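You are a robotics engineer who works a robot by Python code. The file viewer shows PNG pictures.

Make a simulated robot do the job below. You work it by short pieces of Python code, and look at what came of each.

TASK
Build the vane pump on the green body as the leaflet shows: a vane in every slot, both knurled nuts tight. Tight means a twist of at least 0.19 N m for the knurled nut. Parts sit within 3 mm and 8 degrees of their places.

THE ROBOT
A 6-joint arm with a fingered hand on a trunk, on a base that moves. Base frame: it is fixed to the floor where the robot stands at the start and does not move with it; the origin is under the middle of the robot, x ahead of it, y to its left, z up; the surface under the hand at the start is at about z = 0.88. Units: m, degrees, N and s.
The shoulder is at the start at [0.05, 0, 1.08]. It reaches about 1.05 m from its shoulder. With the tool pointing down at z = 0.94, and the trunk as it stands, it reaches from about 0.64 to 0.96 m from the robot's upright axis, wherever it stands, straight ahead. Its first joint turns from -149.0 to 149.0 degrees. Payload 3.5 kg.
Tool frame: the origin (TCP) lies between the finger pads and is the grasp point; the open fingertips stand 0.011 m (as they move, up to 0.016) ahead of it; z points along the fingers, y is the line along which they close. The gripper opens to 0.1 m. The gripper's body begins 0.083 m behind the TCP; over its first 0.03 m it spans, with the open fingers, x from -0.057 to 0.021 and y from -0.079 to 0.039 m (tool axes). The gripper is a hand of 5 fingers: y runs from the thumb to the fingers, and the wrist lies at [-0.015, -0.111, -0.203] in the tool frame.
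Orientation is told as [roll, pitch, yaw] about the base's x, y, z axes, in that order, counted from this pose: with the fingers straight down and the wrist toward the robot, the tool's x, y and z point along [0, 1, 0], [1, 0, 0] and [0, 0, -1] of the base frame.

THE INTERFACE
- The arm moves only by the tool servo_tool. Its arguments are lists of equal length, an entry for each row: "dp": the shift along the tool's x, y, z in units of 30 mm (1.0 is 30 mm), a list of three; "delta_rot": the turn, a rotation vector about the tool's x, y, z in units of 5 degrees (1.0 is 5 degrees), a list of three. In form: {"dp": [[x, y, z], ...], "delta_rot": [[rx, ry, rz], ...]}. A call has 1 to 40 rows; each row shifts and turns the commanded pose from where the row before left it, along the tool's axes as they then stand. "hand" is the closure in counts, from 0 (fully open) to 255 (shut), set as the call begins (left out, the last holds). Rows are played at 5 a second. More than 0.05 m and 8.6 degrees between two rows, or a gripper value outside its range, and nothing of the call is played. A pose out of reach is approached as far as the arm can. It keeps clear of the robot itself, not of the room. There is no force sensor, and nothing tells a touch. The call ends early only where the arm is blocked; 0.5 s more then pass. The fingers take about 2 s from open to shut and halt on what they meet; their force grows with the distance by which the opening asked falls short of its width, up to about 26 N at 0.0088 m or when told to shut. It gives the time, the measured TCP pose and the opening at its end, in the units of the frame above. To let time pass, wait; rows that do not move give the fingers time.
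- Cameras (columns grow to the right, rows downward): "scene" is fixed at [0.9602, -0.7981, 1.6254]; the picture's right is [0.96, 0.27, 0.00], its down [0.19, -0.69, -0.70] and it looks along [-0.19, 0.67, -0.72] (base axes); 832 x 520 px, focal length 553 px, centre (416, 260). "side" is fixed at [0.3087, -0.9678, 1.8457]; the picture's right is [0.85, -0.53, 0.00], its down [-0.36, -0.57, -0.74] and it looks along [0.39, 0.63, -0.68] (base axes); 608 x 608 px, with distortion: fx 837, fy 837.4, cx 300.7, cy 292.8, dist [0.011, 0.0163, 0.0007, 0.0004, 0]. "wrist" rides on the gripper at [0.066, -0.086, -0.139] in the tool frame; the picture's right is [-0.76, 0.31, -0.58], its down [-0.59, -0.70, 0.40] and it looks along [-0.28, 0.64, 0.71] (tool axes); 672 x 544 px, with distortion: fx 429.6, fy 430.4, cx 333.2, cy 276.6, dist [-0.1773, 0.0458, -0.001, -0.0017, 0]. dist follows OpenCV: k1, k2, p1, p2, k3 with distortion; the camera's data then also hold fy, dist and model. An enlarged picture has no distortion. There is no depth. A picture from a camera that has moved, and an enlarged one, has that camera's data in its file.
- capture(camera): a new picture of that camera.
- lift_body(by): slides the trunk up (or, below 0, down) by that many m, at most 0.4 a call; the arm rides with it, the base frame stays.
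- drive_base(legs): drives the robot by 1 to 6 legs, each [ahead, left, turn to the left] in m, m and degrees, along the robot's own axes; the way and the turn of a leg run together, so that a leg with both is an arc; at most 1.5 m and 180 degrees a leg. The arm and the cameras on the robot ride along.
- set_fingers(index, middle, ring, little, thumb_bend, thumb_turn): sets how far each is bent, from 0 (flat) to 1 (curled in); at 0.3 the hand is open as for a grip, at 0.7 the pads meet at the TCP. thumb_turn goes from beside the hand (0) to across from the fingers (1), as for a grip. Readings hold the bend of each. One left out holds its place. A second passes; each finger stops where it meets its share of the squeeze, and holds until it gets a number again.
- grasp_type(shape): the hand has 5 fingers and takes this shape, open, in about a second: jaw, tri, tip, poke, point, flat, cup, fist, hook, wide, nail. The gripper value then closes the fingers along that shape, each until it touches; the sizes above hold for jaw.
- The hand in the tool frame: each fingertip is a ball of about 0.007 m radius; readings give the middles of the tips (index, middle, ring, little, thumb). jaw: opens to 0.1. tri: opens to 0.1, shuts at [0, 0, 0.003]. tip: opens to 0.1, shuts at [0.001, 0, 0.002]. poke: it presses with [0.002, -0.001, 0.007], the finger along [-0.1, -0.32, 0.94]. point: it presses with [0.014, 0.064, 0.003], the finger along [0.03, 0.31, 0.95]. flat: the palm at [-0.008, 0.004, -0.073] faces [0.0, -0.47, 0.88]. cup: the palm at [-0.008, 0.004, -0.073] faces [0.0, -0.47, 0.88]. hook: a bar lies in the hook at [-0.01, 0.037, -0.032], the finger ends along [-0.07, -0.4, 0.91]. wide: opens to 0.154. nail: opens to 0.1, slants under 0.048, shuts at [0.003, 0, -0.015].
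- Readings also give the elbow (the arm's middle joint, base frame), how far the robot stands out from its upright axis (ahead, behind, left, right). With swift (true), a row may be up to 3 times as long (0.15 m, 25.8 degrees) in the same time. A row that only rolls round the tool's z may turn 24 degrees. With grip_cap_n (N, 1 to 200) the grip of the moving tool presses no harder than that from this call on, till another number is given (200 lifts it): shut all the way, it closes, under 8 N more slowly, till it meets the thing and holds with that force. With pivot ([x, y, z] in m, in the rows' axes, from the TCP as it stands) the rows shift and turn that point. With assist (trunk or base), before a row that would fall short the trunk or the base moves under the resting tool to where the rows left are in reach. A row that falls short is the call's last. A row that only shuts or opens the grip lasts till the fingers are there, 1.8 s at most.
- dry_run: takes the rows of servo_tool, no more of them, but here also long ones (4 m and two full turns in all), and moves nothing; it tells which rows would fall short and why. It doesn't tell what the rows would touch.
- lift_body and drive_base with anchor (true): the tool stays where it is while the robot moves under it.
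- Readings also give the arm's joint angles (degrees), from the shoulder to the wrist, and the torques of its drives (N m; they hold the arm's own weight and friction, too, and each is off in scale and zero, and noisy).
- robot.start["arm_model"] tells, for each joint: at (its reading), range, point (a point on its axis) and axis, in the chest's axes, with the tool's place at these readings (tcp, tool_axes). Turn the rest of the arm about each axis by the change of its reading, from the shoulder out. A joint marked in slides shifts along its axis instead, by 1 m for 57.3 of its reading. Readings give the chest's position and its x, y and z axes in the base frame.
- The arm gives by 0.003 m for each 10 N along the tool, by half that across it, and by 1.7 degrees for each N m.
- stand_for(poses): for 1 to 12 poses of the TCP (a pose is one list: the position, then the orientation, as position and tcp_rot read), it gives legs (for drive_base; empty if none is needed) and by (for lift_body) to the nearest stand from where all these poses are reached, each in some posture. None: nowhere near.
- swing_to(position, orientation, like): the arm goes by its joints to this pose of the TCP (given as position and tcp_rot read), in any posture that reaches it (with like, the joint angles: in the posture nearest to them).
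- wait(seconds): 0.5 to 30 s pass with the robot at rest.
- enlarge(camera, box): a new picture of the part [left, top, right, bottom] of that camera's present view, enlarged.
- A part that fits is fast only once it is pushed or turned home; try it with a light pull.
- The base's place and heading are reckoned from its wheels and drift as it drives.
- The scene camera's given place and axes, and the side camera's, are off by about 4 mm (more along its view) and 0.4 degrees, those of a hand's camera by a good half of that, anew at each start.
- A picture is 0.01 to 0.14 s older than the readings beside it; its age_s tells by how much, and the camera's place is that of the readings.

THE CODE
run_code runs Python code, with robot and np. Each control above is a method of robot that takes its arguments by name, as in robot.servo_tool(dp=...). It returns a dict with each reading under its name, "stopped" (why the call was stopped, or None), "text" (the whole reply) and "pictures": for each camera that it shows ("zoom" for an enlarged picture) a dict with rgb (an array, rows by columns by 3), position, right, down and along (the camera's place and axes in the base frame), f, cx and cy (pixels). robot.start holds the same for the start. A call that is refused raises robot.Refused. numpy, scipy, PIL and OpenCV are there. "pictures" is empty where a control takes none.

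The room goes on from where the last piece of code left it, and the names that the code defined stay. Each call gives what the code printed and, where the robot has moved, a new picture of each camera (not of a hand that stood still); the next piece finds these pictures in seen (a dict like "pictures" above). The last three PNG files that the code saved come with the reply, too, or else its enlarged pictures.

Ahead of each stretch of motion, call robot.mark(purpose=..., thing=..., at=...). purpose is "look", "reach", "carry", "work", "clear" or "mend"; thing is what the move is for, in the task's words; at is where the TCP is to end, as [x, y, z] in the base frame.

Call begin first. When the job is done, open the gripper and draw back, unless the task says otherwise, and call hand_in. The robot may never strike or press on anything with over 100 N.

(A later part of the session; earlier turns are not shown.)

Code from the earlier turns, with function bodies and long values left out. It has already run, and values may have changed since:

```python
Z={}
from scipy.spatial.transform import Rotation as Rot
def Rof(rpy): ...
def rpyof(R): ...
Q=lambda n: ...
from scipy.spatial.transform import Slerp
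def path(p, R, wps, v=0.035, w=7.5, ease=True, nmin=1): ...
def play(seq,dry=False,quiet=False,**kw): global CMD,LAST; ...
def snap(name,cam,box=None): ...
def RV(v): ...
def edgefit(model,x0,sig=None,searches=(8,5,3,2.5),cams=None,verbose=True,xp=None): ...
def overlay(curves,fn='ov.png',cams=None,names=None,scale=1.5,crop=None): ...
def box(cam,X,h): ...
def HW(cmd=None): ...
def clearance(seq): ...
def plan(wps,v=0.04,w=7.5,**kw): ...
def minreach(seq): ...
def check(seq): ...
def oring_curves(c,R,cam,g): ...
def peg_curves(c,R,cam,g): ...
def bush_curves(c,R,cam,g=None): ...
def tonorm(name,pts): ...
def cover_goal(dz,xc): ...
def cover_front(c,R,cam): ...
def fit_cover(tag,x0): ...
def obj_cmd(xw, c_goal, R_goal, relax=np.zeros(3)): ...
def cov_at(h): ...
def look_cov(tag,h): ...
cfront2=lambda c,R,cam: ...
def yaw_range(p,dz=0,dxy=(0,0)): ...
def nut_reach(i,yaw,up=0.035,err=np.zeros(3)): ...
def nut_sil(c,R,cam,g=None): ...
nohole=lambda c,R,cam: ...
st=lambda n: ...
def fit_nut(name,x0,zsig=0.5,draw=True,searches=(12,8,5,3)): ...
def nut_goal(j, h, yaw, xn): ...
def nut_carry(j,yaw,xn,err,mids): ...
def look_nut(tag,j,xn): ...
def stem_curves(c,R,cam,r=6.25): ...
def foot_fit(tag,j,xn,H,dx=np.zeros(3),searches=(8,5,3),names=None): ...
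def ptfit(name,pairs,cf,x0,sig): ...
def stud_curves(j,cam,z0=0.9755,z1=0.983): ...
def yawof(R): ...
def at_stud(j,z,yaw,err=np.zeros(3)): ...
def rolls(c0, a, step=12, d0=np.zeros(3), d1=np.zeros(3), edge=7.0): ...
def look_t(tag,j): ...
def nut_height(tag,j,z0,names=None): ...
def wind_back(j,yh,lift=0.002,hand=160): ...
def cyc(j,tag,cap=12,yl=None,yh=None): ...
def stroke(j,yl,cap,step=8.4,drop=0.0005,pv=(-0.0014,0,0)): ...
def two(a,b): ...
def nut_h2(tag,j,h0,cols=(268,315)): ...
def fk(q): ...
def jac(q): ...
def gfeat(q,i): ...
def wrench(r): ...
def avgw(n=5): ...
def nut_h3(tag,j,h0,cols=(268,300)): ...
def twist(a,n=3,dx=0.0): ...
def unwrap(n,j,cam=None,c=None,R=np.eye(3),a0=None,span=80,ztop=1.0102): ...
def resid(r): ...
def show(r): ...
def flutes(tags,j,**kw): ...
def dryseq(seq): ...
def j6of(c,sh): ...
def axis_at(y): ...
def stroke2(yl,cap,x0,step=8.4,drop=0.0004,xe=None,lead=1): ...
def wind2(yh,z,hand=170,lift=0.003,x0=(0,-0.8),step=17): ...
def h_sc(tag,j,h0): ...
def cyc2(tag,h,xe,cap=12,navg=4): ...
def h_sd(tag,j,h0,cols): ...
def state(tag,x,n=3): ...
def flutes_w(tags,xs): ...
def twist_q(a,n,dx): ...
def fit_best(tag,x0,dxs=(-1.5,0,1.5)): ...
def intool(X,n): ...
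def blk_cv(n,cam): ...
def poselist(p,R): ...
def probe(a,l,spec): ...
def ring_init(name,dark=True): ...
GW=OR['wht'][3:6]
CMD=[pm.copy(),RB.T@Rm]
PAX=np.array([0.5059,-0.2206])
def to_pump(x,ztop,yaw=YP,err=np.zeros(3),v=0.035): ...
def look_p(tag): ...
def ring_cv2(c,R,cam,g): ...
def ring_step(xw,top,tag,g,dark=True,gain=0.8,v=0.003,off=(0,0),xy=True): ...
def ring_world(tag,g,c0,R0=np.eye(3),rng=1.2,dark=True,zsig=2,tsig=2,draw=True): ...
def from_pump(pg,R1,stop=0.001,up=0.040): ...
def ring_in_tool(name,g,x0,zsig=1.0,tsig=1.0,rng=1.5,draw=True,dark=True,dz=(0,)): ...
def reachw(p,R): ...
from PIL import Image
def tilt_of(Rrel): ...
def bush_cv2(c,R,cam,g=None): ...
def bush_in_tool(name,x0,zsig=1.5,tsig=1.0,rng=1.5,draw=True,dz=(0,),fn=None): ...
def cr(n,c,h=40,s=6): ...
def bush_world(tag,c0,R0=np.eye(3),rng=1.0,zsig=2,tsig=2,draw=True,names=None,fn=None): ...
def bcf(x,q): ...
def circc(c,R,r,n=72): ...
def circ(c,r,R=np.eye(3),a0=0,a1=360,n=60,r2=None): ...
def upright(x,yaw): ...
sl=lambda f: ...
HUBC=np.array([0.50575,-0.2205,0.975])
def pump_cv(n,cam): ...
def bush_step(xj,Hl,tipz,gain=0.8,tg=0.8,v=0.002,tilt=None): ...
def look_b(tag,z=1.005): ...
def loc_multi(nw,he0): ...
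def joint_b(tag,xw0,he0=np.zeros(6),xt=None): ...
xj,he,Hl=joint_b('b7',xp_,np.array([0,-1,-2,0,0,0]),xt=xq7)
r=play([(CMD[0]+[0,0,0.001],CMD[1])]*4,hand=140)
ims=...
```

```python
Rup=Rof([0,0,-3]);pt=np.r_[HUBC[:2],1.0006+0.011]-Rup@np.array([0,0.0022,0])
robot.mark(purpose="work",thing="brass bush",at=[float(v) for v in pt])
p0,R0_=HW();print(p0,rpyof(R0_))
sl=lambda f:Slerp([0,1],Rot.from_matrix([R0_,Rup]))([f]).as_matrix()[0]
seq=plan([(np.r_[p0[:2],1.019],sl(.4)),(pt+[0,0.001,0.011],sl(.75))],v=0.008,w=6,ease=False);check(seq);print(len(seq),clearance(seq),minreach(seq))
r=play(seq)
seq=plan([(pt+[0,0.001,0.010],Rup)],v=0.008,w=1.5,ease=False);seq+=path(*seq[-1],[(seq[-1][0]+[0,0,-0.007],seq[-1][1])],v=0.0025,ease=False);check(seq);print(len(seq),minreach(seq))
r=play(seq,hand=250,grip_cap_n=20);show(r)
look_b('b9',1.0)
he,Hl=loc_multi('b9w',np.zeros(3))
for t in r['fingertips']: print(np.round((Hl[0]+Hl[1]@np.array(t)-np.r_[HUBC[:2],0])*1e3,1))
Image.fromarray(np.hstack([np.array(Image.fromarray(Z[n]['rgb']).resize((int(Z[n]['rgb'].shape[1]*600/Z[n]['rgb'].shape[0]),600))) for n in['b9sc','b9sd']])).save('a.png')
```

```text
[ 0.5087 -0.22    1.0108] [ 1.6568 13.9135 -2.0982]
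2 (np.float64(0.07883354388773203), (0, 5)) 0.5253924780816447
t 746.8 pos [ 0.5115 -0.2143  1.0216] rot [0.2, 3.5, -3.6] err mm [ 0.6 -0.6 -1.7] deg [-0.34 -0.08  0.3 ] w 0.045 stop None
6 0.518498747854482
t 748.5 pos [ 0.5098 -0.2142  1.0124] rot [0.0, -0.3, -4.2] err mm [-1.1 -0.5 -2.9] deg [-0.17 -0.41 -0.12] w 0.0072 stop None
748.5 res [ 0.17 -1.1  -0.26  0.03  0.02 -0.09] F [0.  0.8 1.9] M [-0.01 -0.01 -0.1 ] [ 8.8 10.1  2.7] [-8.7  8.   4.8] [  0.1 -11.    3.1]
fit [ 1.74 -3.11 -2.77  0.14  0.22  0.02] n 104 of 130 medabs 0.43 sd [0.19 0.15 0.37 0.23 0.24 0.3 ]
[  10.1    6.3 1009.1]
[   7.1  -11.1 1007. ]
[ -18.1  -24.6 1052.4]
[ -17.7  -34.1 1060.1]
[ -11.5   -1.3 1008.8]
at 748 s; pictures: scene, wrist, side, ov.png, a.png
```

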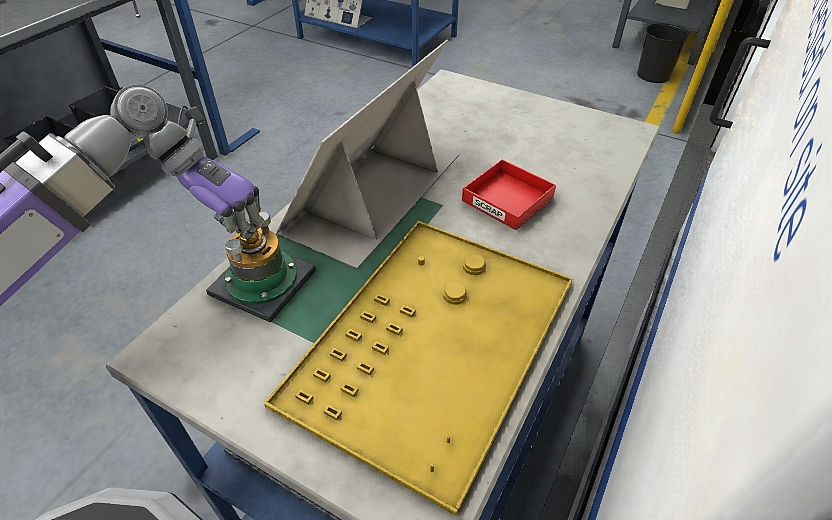

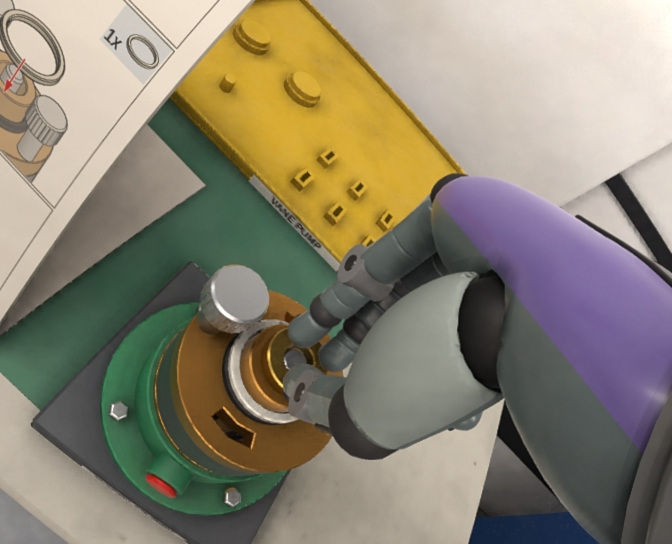

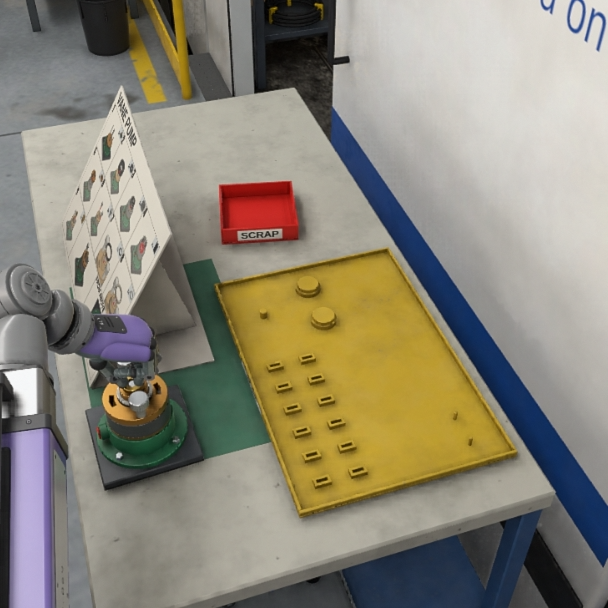

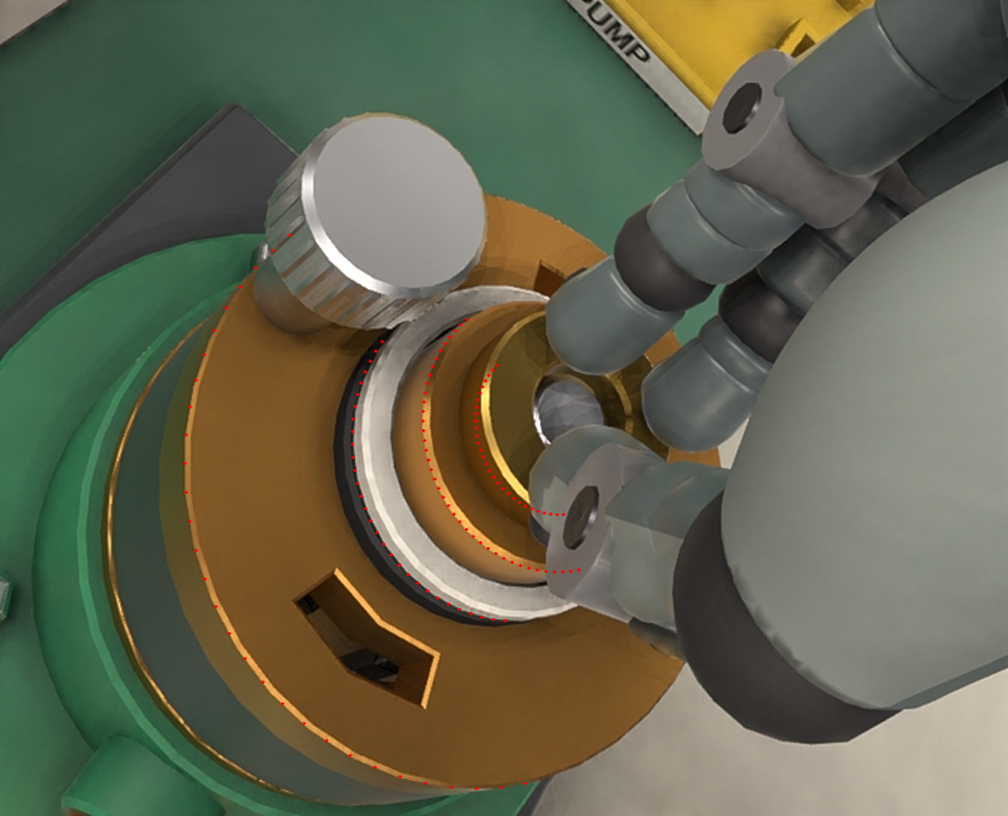

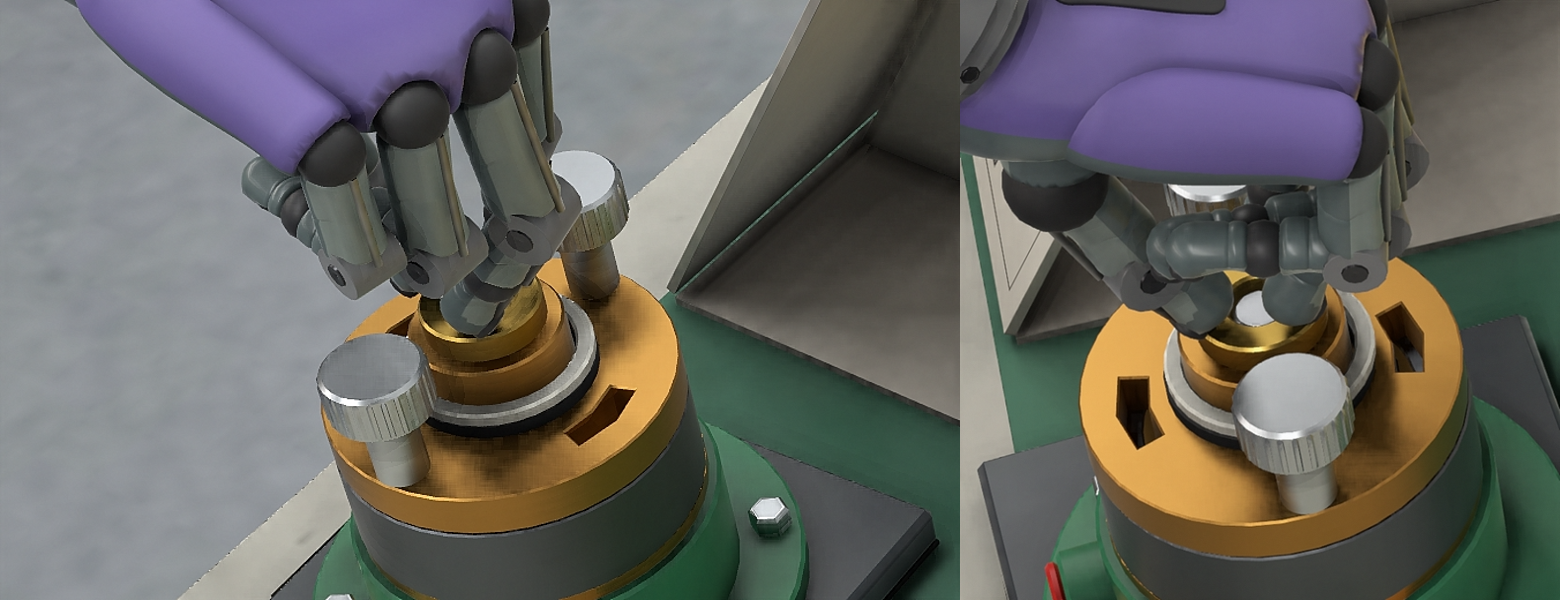

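```python
seq=[(CMD[0]+[0,0.001,-0.0015],CMD[1])];seq+=path(*seq[-1],[(seq[-1][0]+[0,0,-0.0055],CMD[1])],v=0.002,ease=False);seq+=[seq[-1]]
r=play(seq);show(r)
look_b('b10',1.0)
def flange_cv(c,R,cam,g=None): return bush_cv2(c,R,cam,g)[:3]
xw=bush_world('b10',np.r_[HUBC[:2],1.0005],fn=flange_cv)
```

```text
t 749.9 pos [ 0.5114 -0.2135  1.0101] rot [0.1, -0.4, -4.1] err mm [ 0.5 -0.8  1.8] deg [-0.08 -0.52 -0.02] w 0.0021 stop None
749.9 res [-0.25 -7.59 -2.56  1.08 -0.59 -0.06] F [ 0.9  0.7 13.2] M [-0.04 -0.05  0.07] [9.3 6.3 2.6] [-9.3  5.3  1.7] [ 0.3 -4.2  0.6]
fit [ 506.32 -220.73 1000.67    1.     -1.37] n 110 of 180 medabs 0.50 sd [0.06 0.12 0.12 0.5  0.64]
fit [ 506.31 -220.71 1000.66    1.09   -1.3 ] n 110 of 180 medabs 0.50 sd [0.06 0.12 0.12 0.49 0.64]
top vs axis [ 0.42 -0.13] top 1000.67 tilt [ 1.  -1.4] tip vs axis [1.04 0.32] tip z 974.7
at 750 s; pictures: scene, wrist, side, ov.png
```

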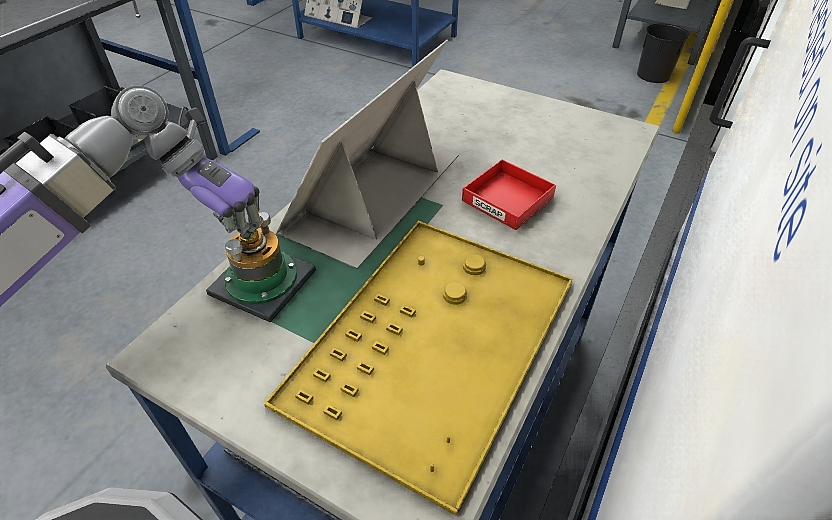

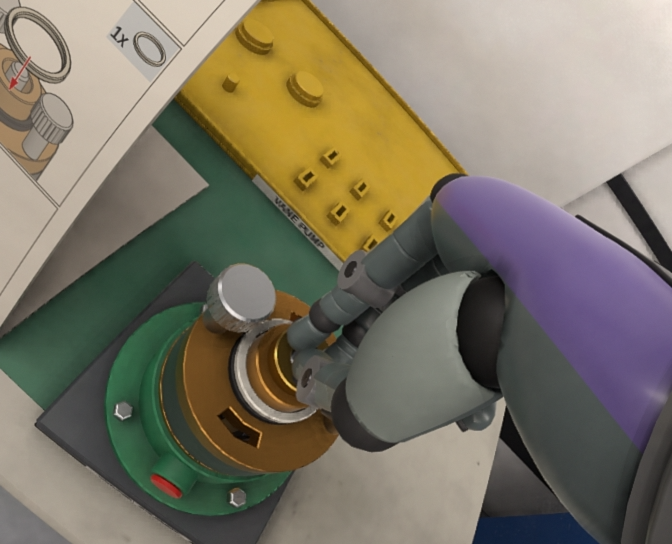

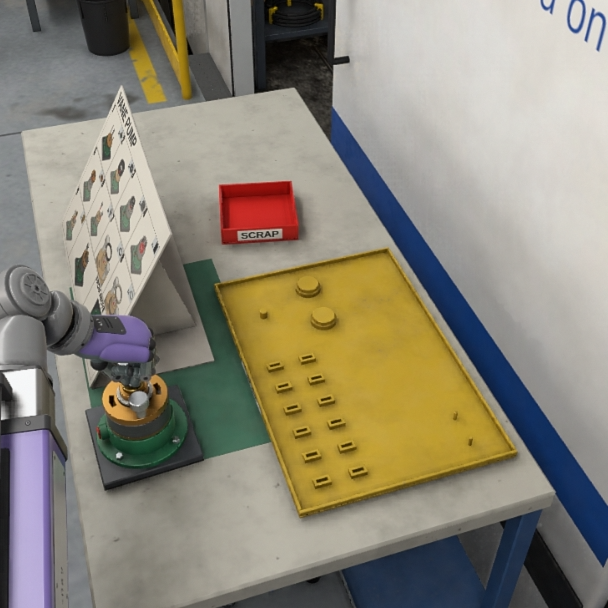

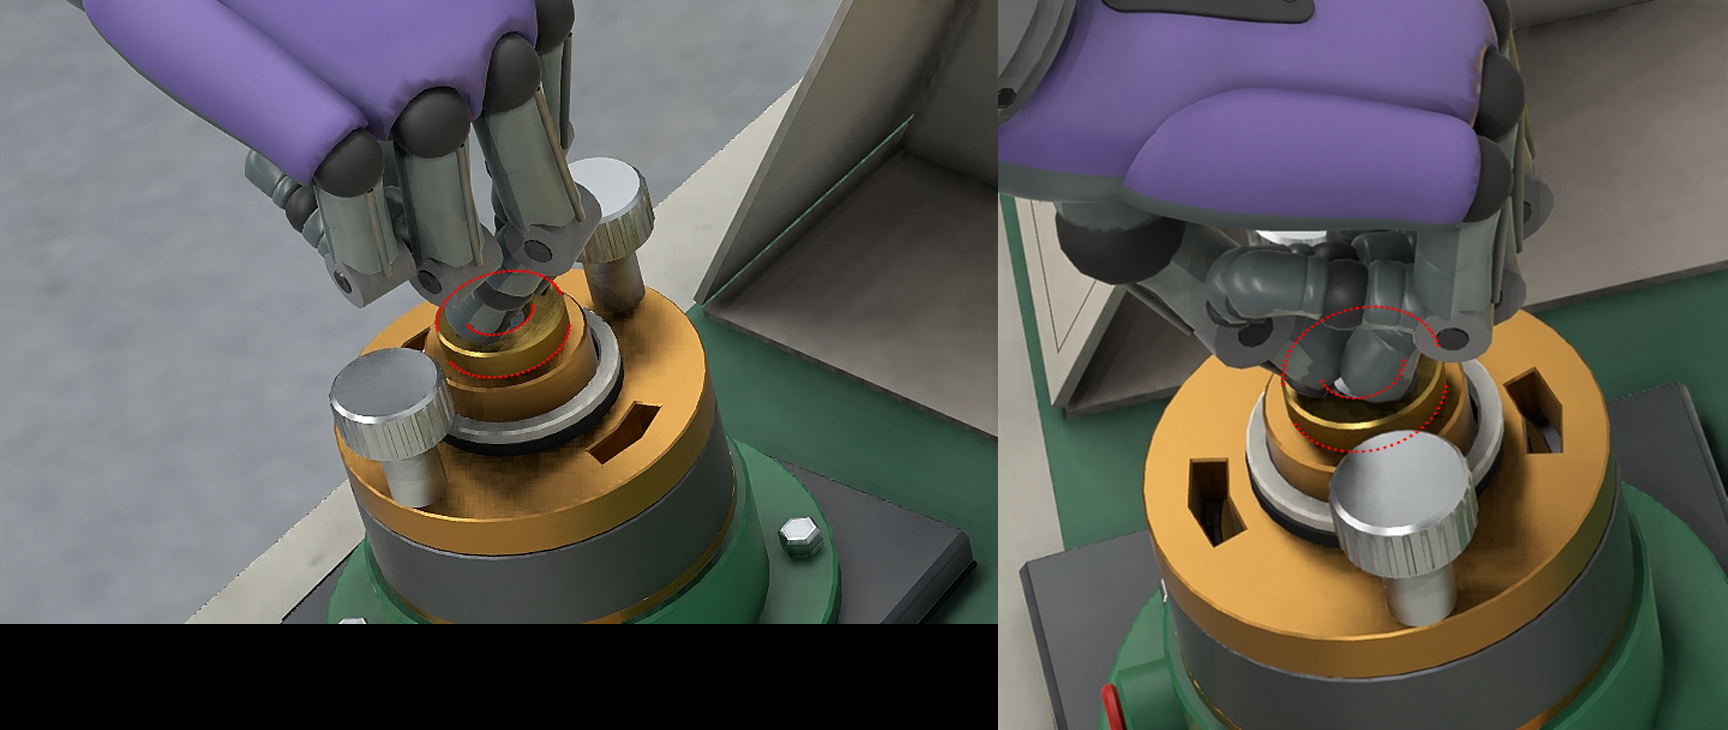

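```python
p0,R0_=HW();pe=np.array([0.565,-0.345,1.10])
robot.mark(purpose="clear",thing="vane pump",at=[float(v) for v in pe])
r=play(path(CMD[0],CMD[1],[(CMD[0]+[0,0,0.028],CMD[1])],v=0.01,ease=False))
seq=plan([(p0+[0.008,-0.014,0.058],R0_),(pe,Rof([0,0,-6]))],v=0.025);check(seq);print(len(seq),clearance(seq),minreach(seq));assert clearance(seq)[0]>0.02
r=play(seq,hand=0)
X=np.r_[PAX,0.985];snap('fsc','scene',box('scene',X,70));snap('fsd','side',box('side',X,51))
Image.fromarray(np.hstack([np.array(Image.fromarray(Z[n]['rgb']).resize((int(Z[n]['rgb'].shape[1]*750/Z[n]['rgb'].shape[0]),750),Image.BICUBIC)) for n in['fsc','fsd']])).save('a.png')
bush_world('f',np.r_[HUBC[:2],1.0005],fn=flange_cv,draw=False);ring_world('f',GW,np.r_[PAX,0.984],draw=False)
```

```text
t 750.9 pos [ 0.5102 -0.2122  1.0337] rot [0.0, -0.3, -4.1] err mm [-0.7  0.5 -2.6] deg [-0.17 -0.41 -0.02] w 0.002 stop None
9 (np.float64(0.08193786521433269), (0, 5)) 0.4831483717257569
t 753.3 pos [ 0.5708 -0.3396  1.0992] rot [0.1, 0.1, -7.0] err mm [ 0.6  0.7 -1.5] deg [-0.04 -0.02  0.08] w 0.0996 stop None
fit [ 505.62 -222.66 1003.16    0.2     0.89] n 120 of 180 medabs 0.56 sd [0.05 0.14 0.15 0.35 0.48]
fit [ 505.54 -223.05 1003.58    0.1     0.85] n 122 of 180 medabs 0.58 sd [0.05 0.13 0.14 0.37 0.47]
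top vs axis [-0.28 -2.06] top 1003.16 tilt [0.2 0.9] tip vs axis [-0.69 -1.97] tip z 977.2
fit [ 506.49 -220.6   984.07    0.25    0.51] n 187 of 320 medabs 0.48 sd [0.04 0.08 0.09 0.17 0.22]
ring vs axis [0.59 0.  ] top 984.07 tilt [0.3 0.5]
at 753 s; pictures: scene, wrist, side, a.png
```

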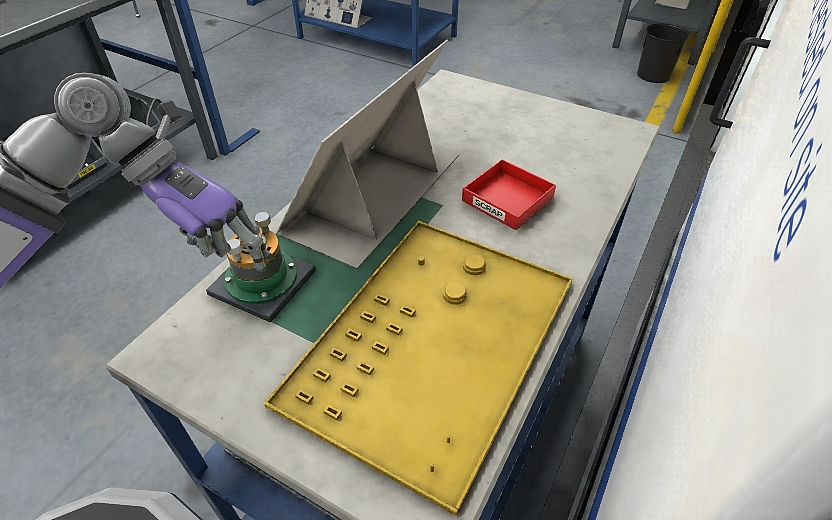

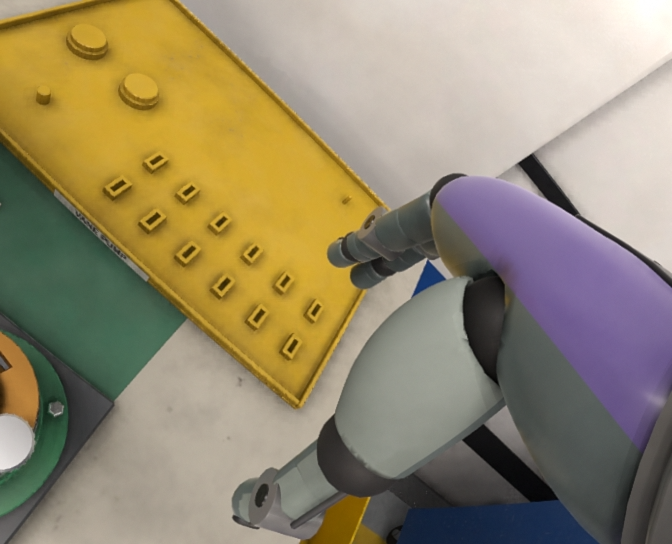

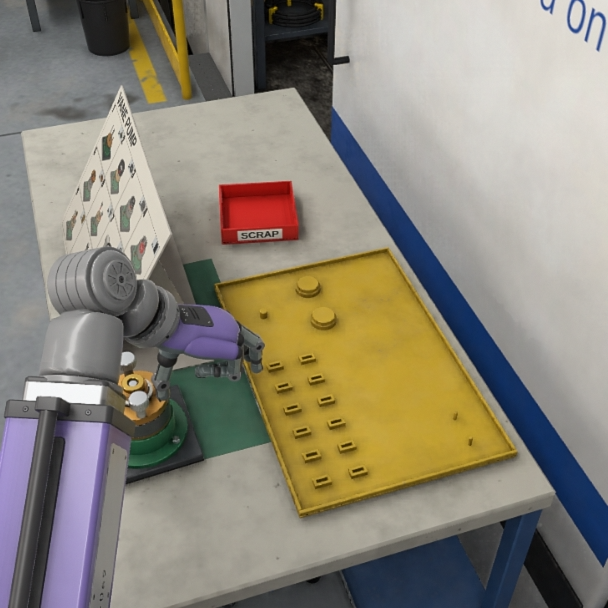

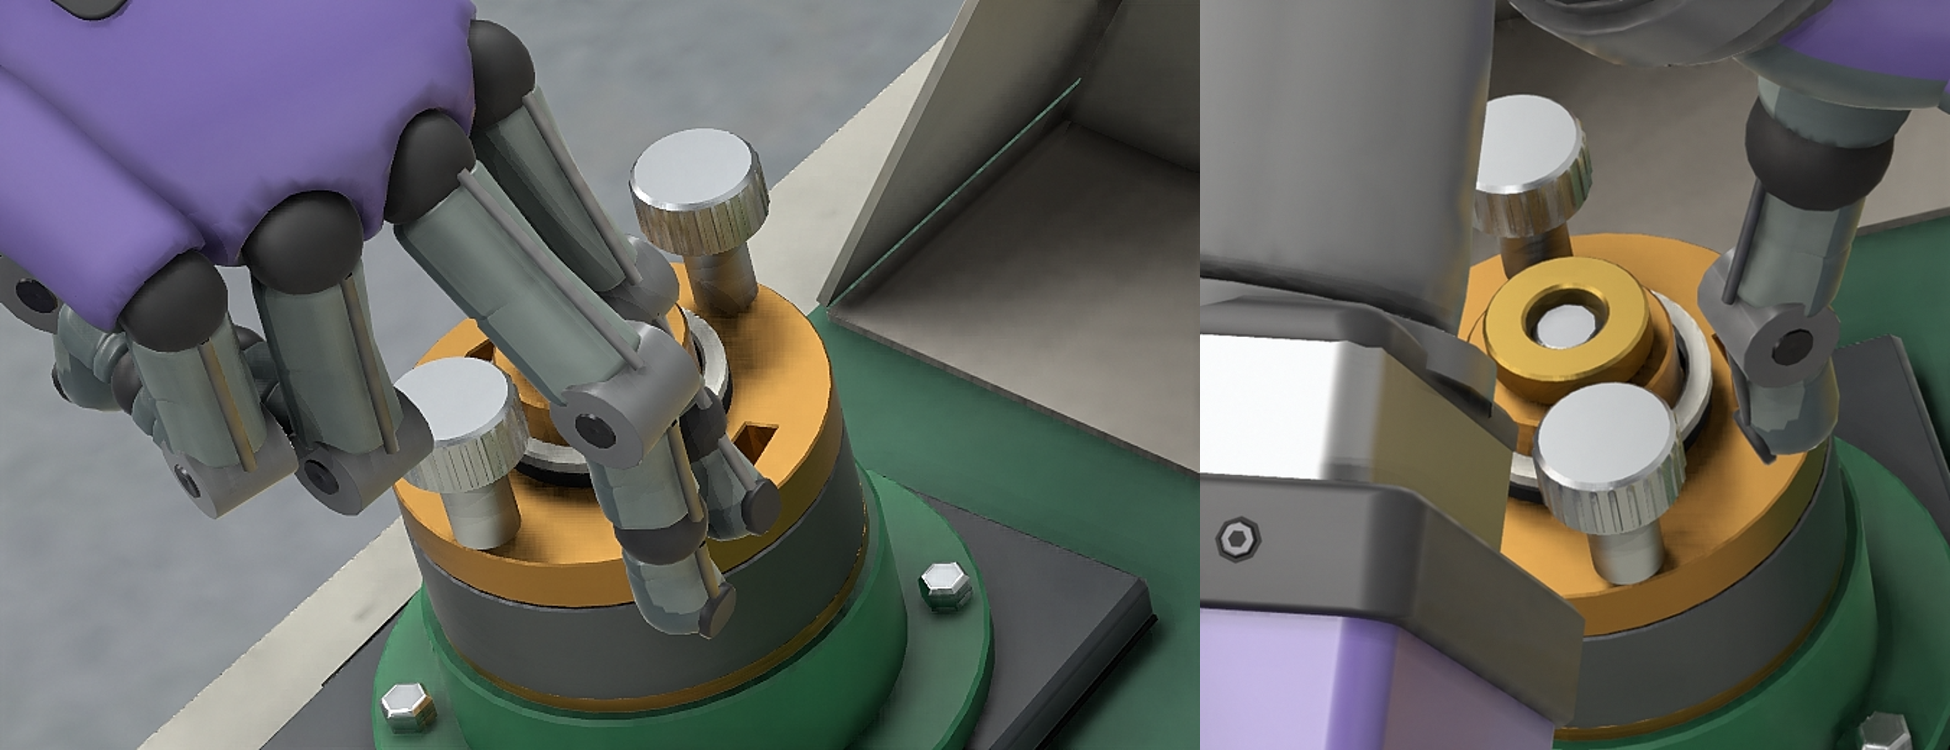

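```python
for n in['b8sd','fsd']:
    cams={n:Q(n)};m=lambda x:[(n,cv) for cv in flange_cv(x*1e-3,np.eye(3),cams[n])]
    x=edgefit(m,np.r_[505.9,-220.6,1000.5],sig=[.05,.05,3],cams=cams,searches=(6,4,3))
overlay(m(x),'ov.png',cams=cams,scale=1.3)
```

```text
fit [ 505.95 -220.61 1000.83] n 80 of 90 medabs 0.61 sd [0.04 0.05 0.09]
fit [ 505.97 -220.62 1000.98] n 81 of 90 medabs 0.54 sd [0.04 0.05 0.08]
at 753 s; pictures: ov.png
```

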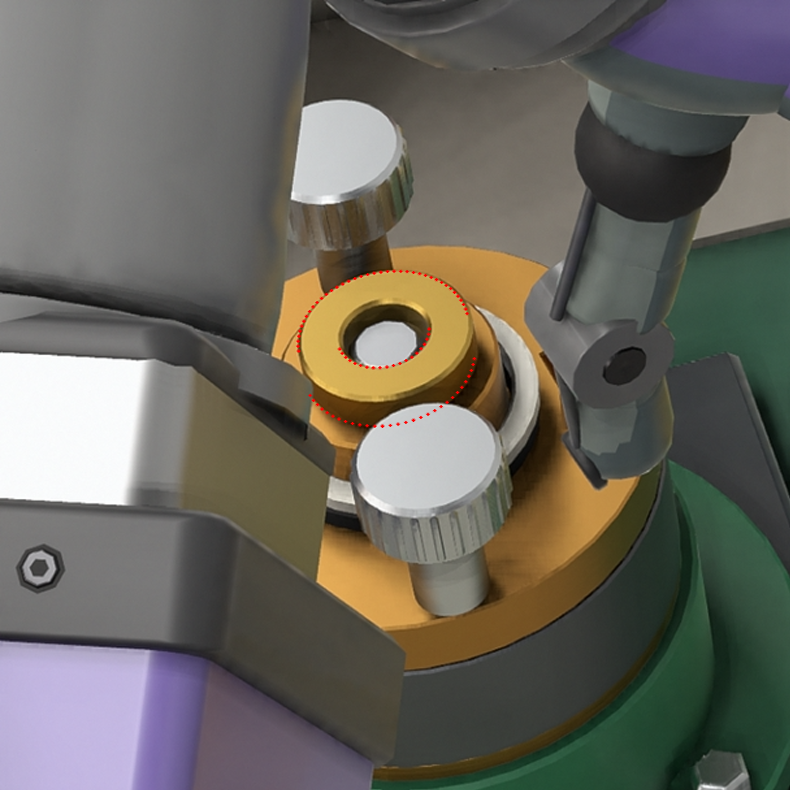

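Request:
hand_in()

```text
Handed in.
```

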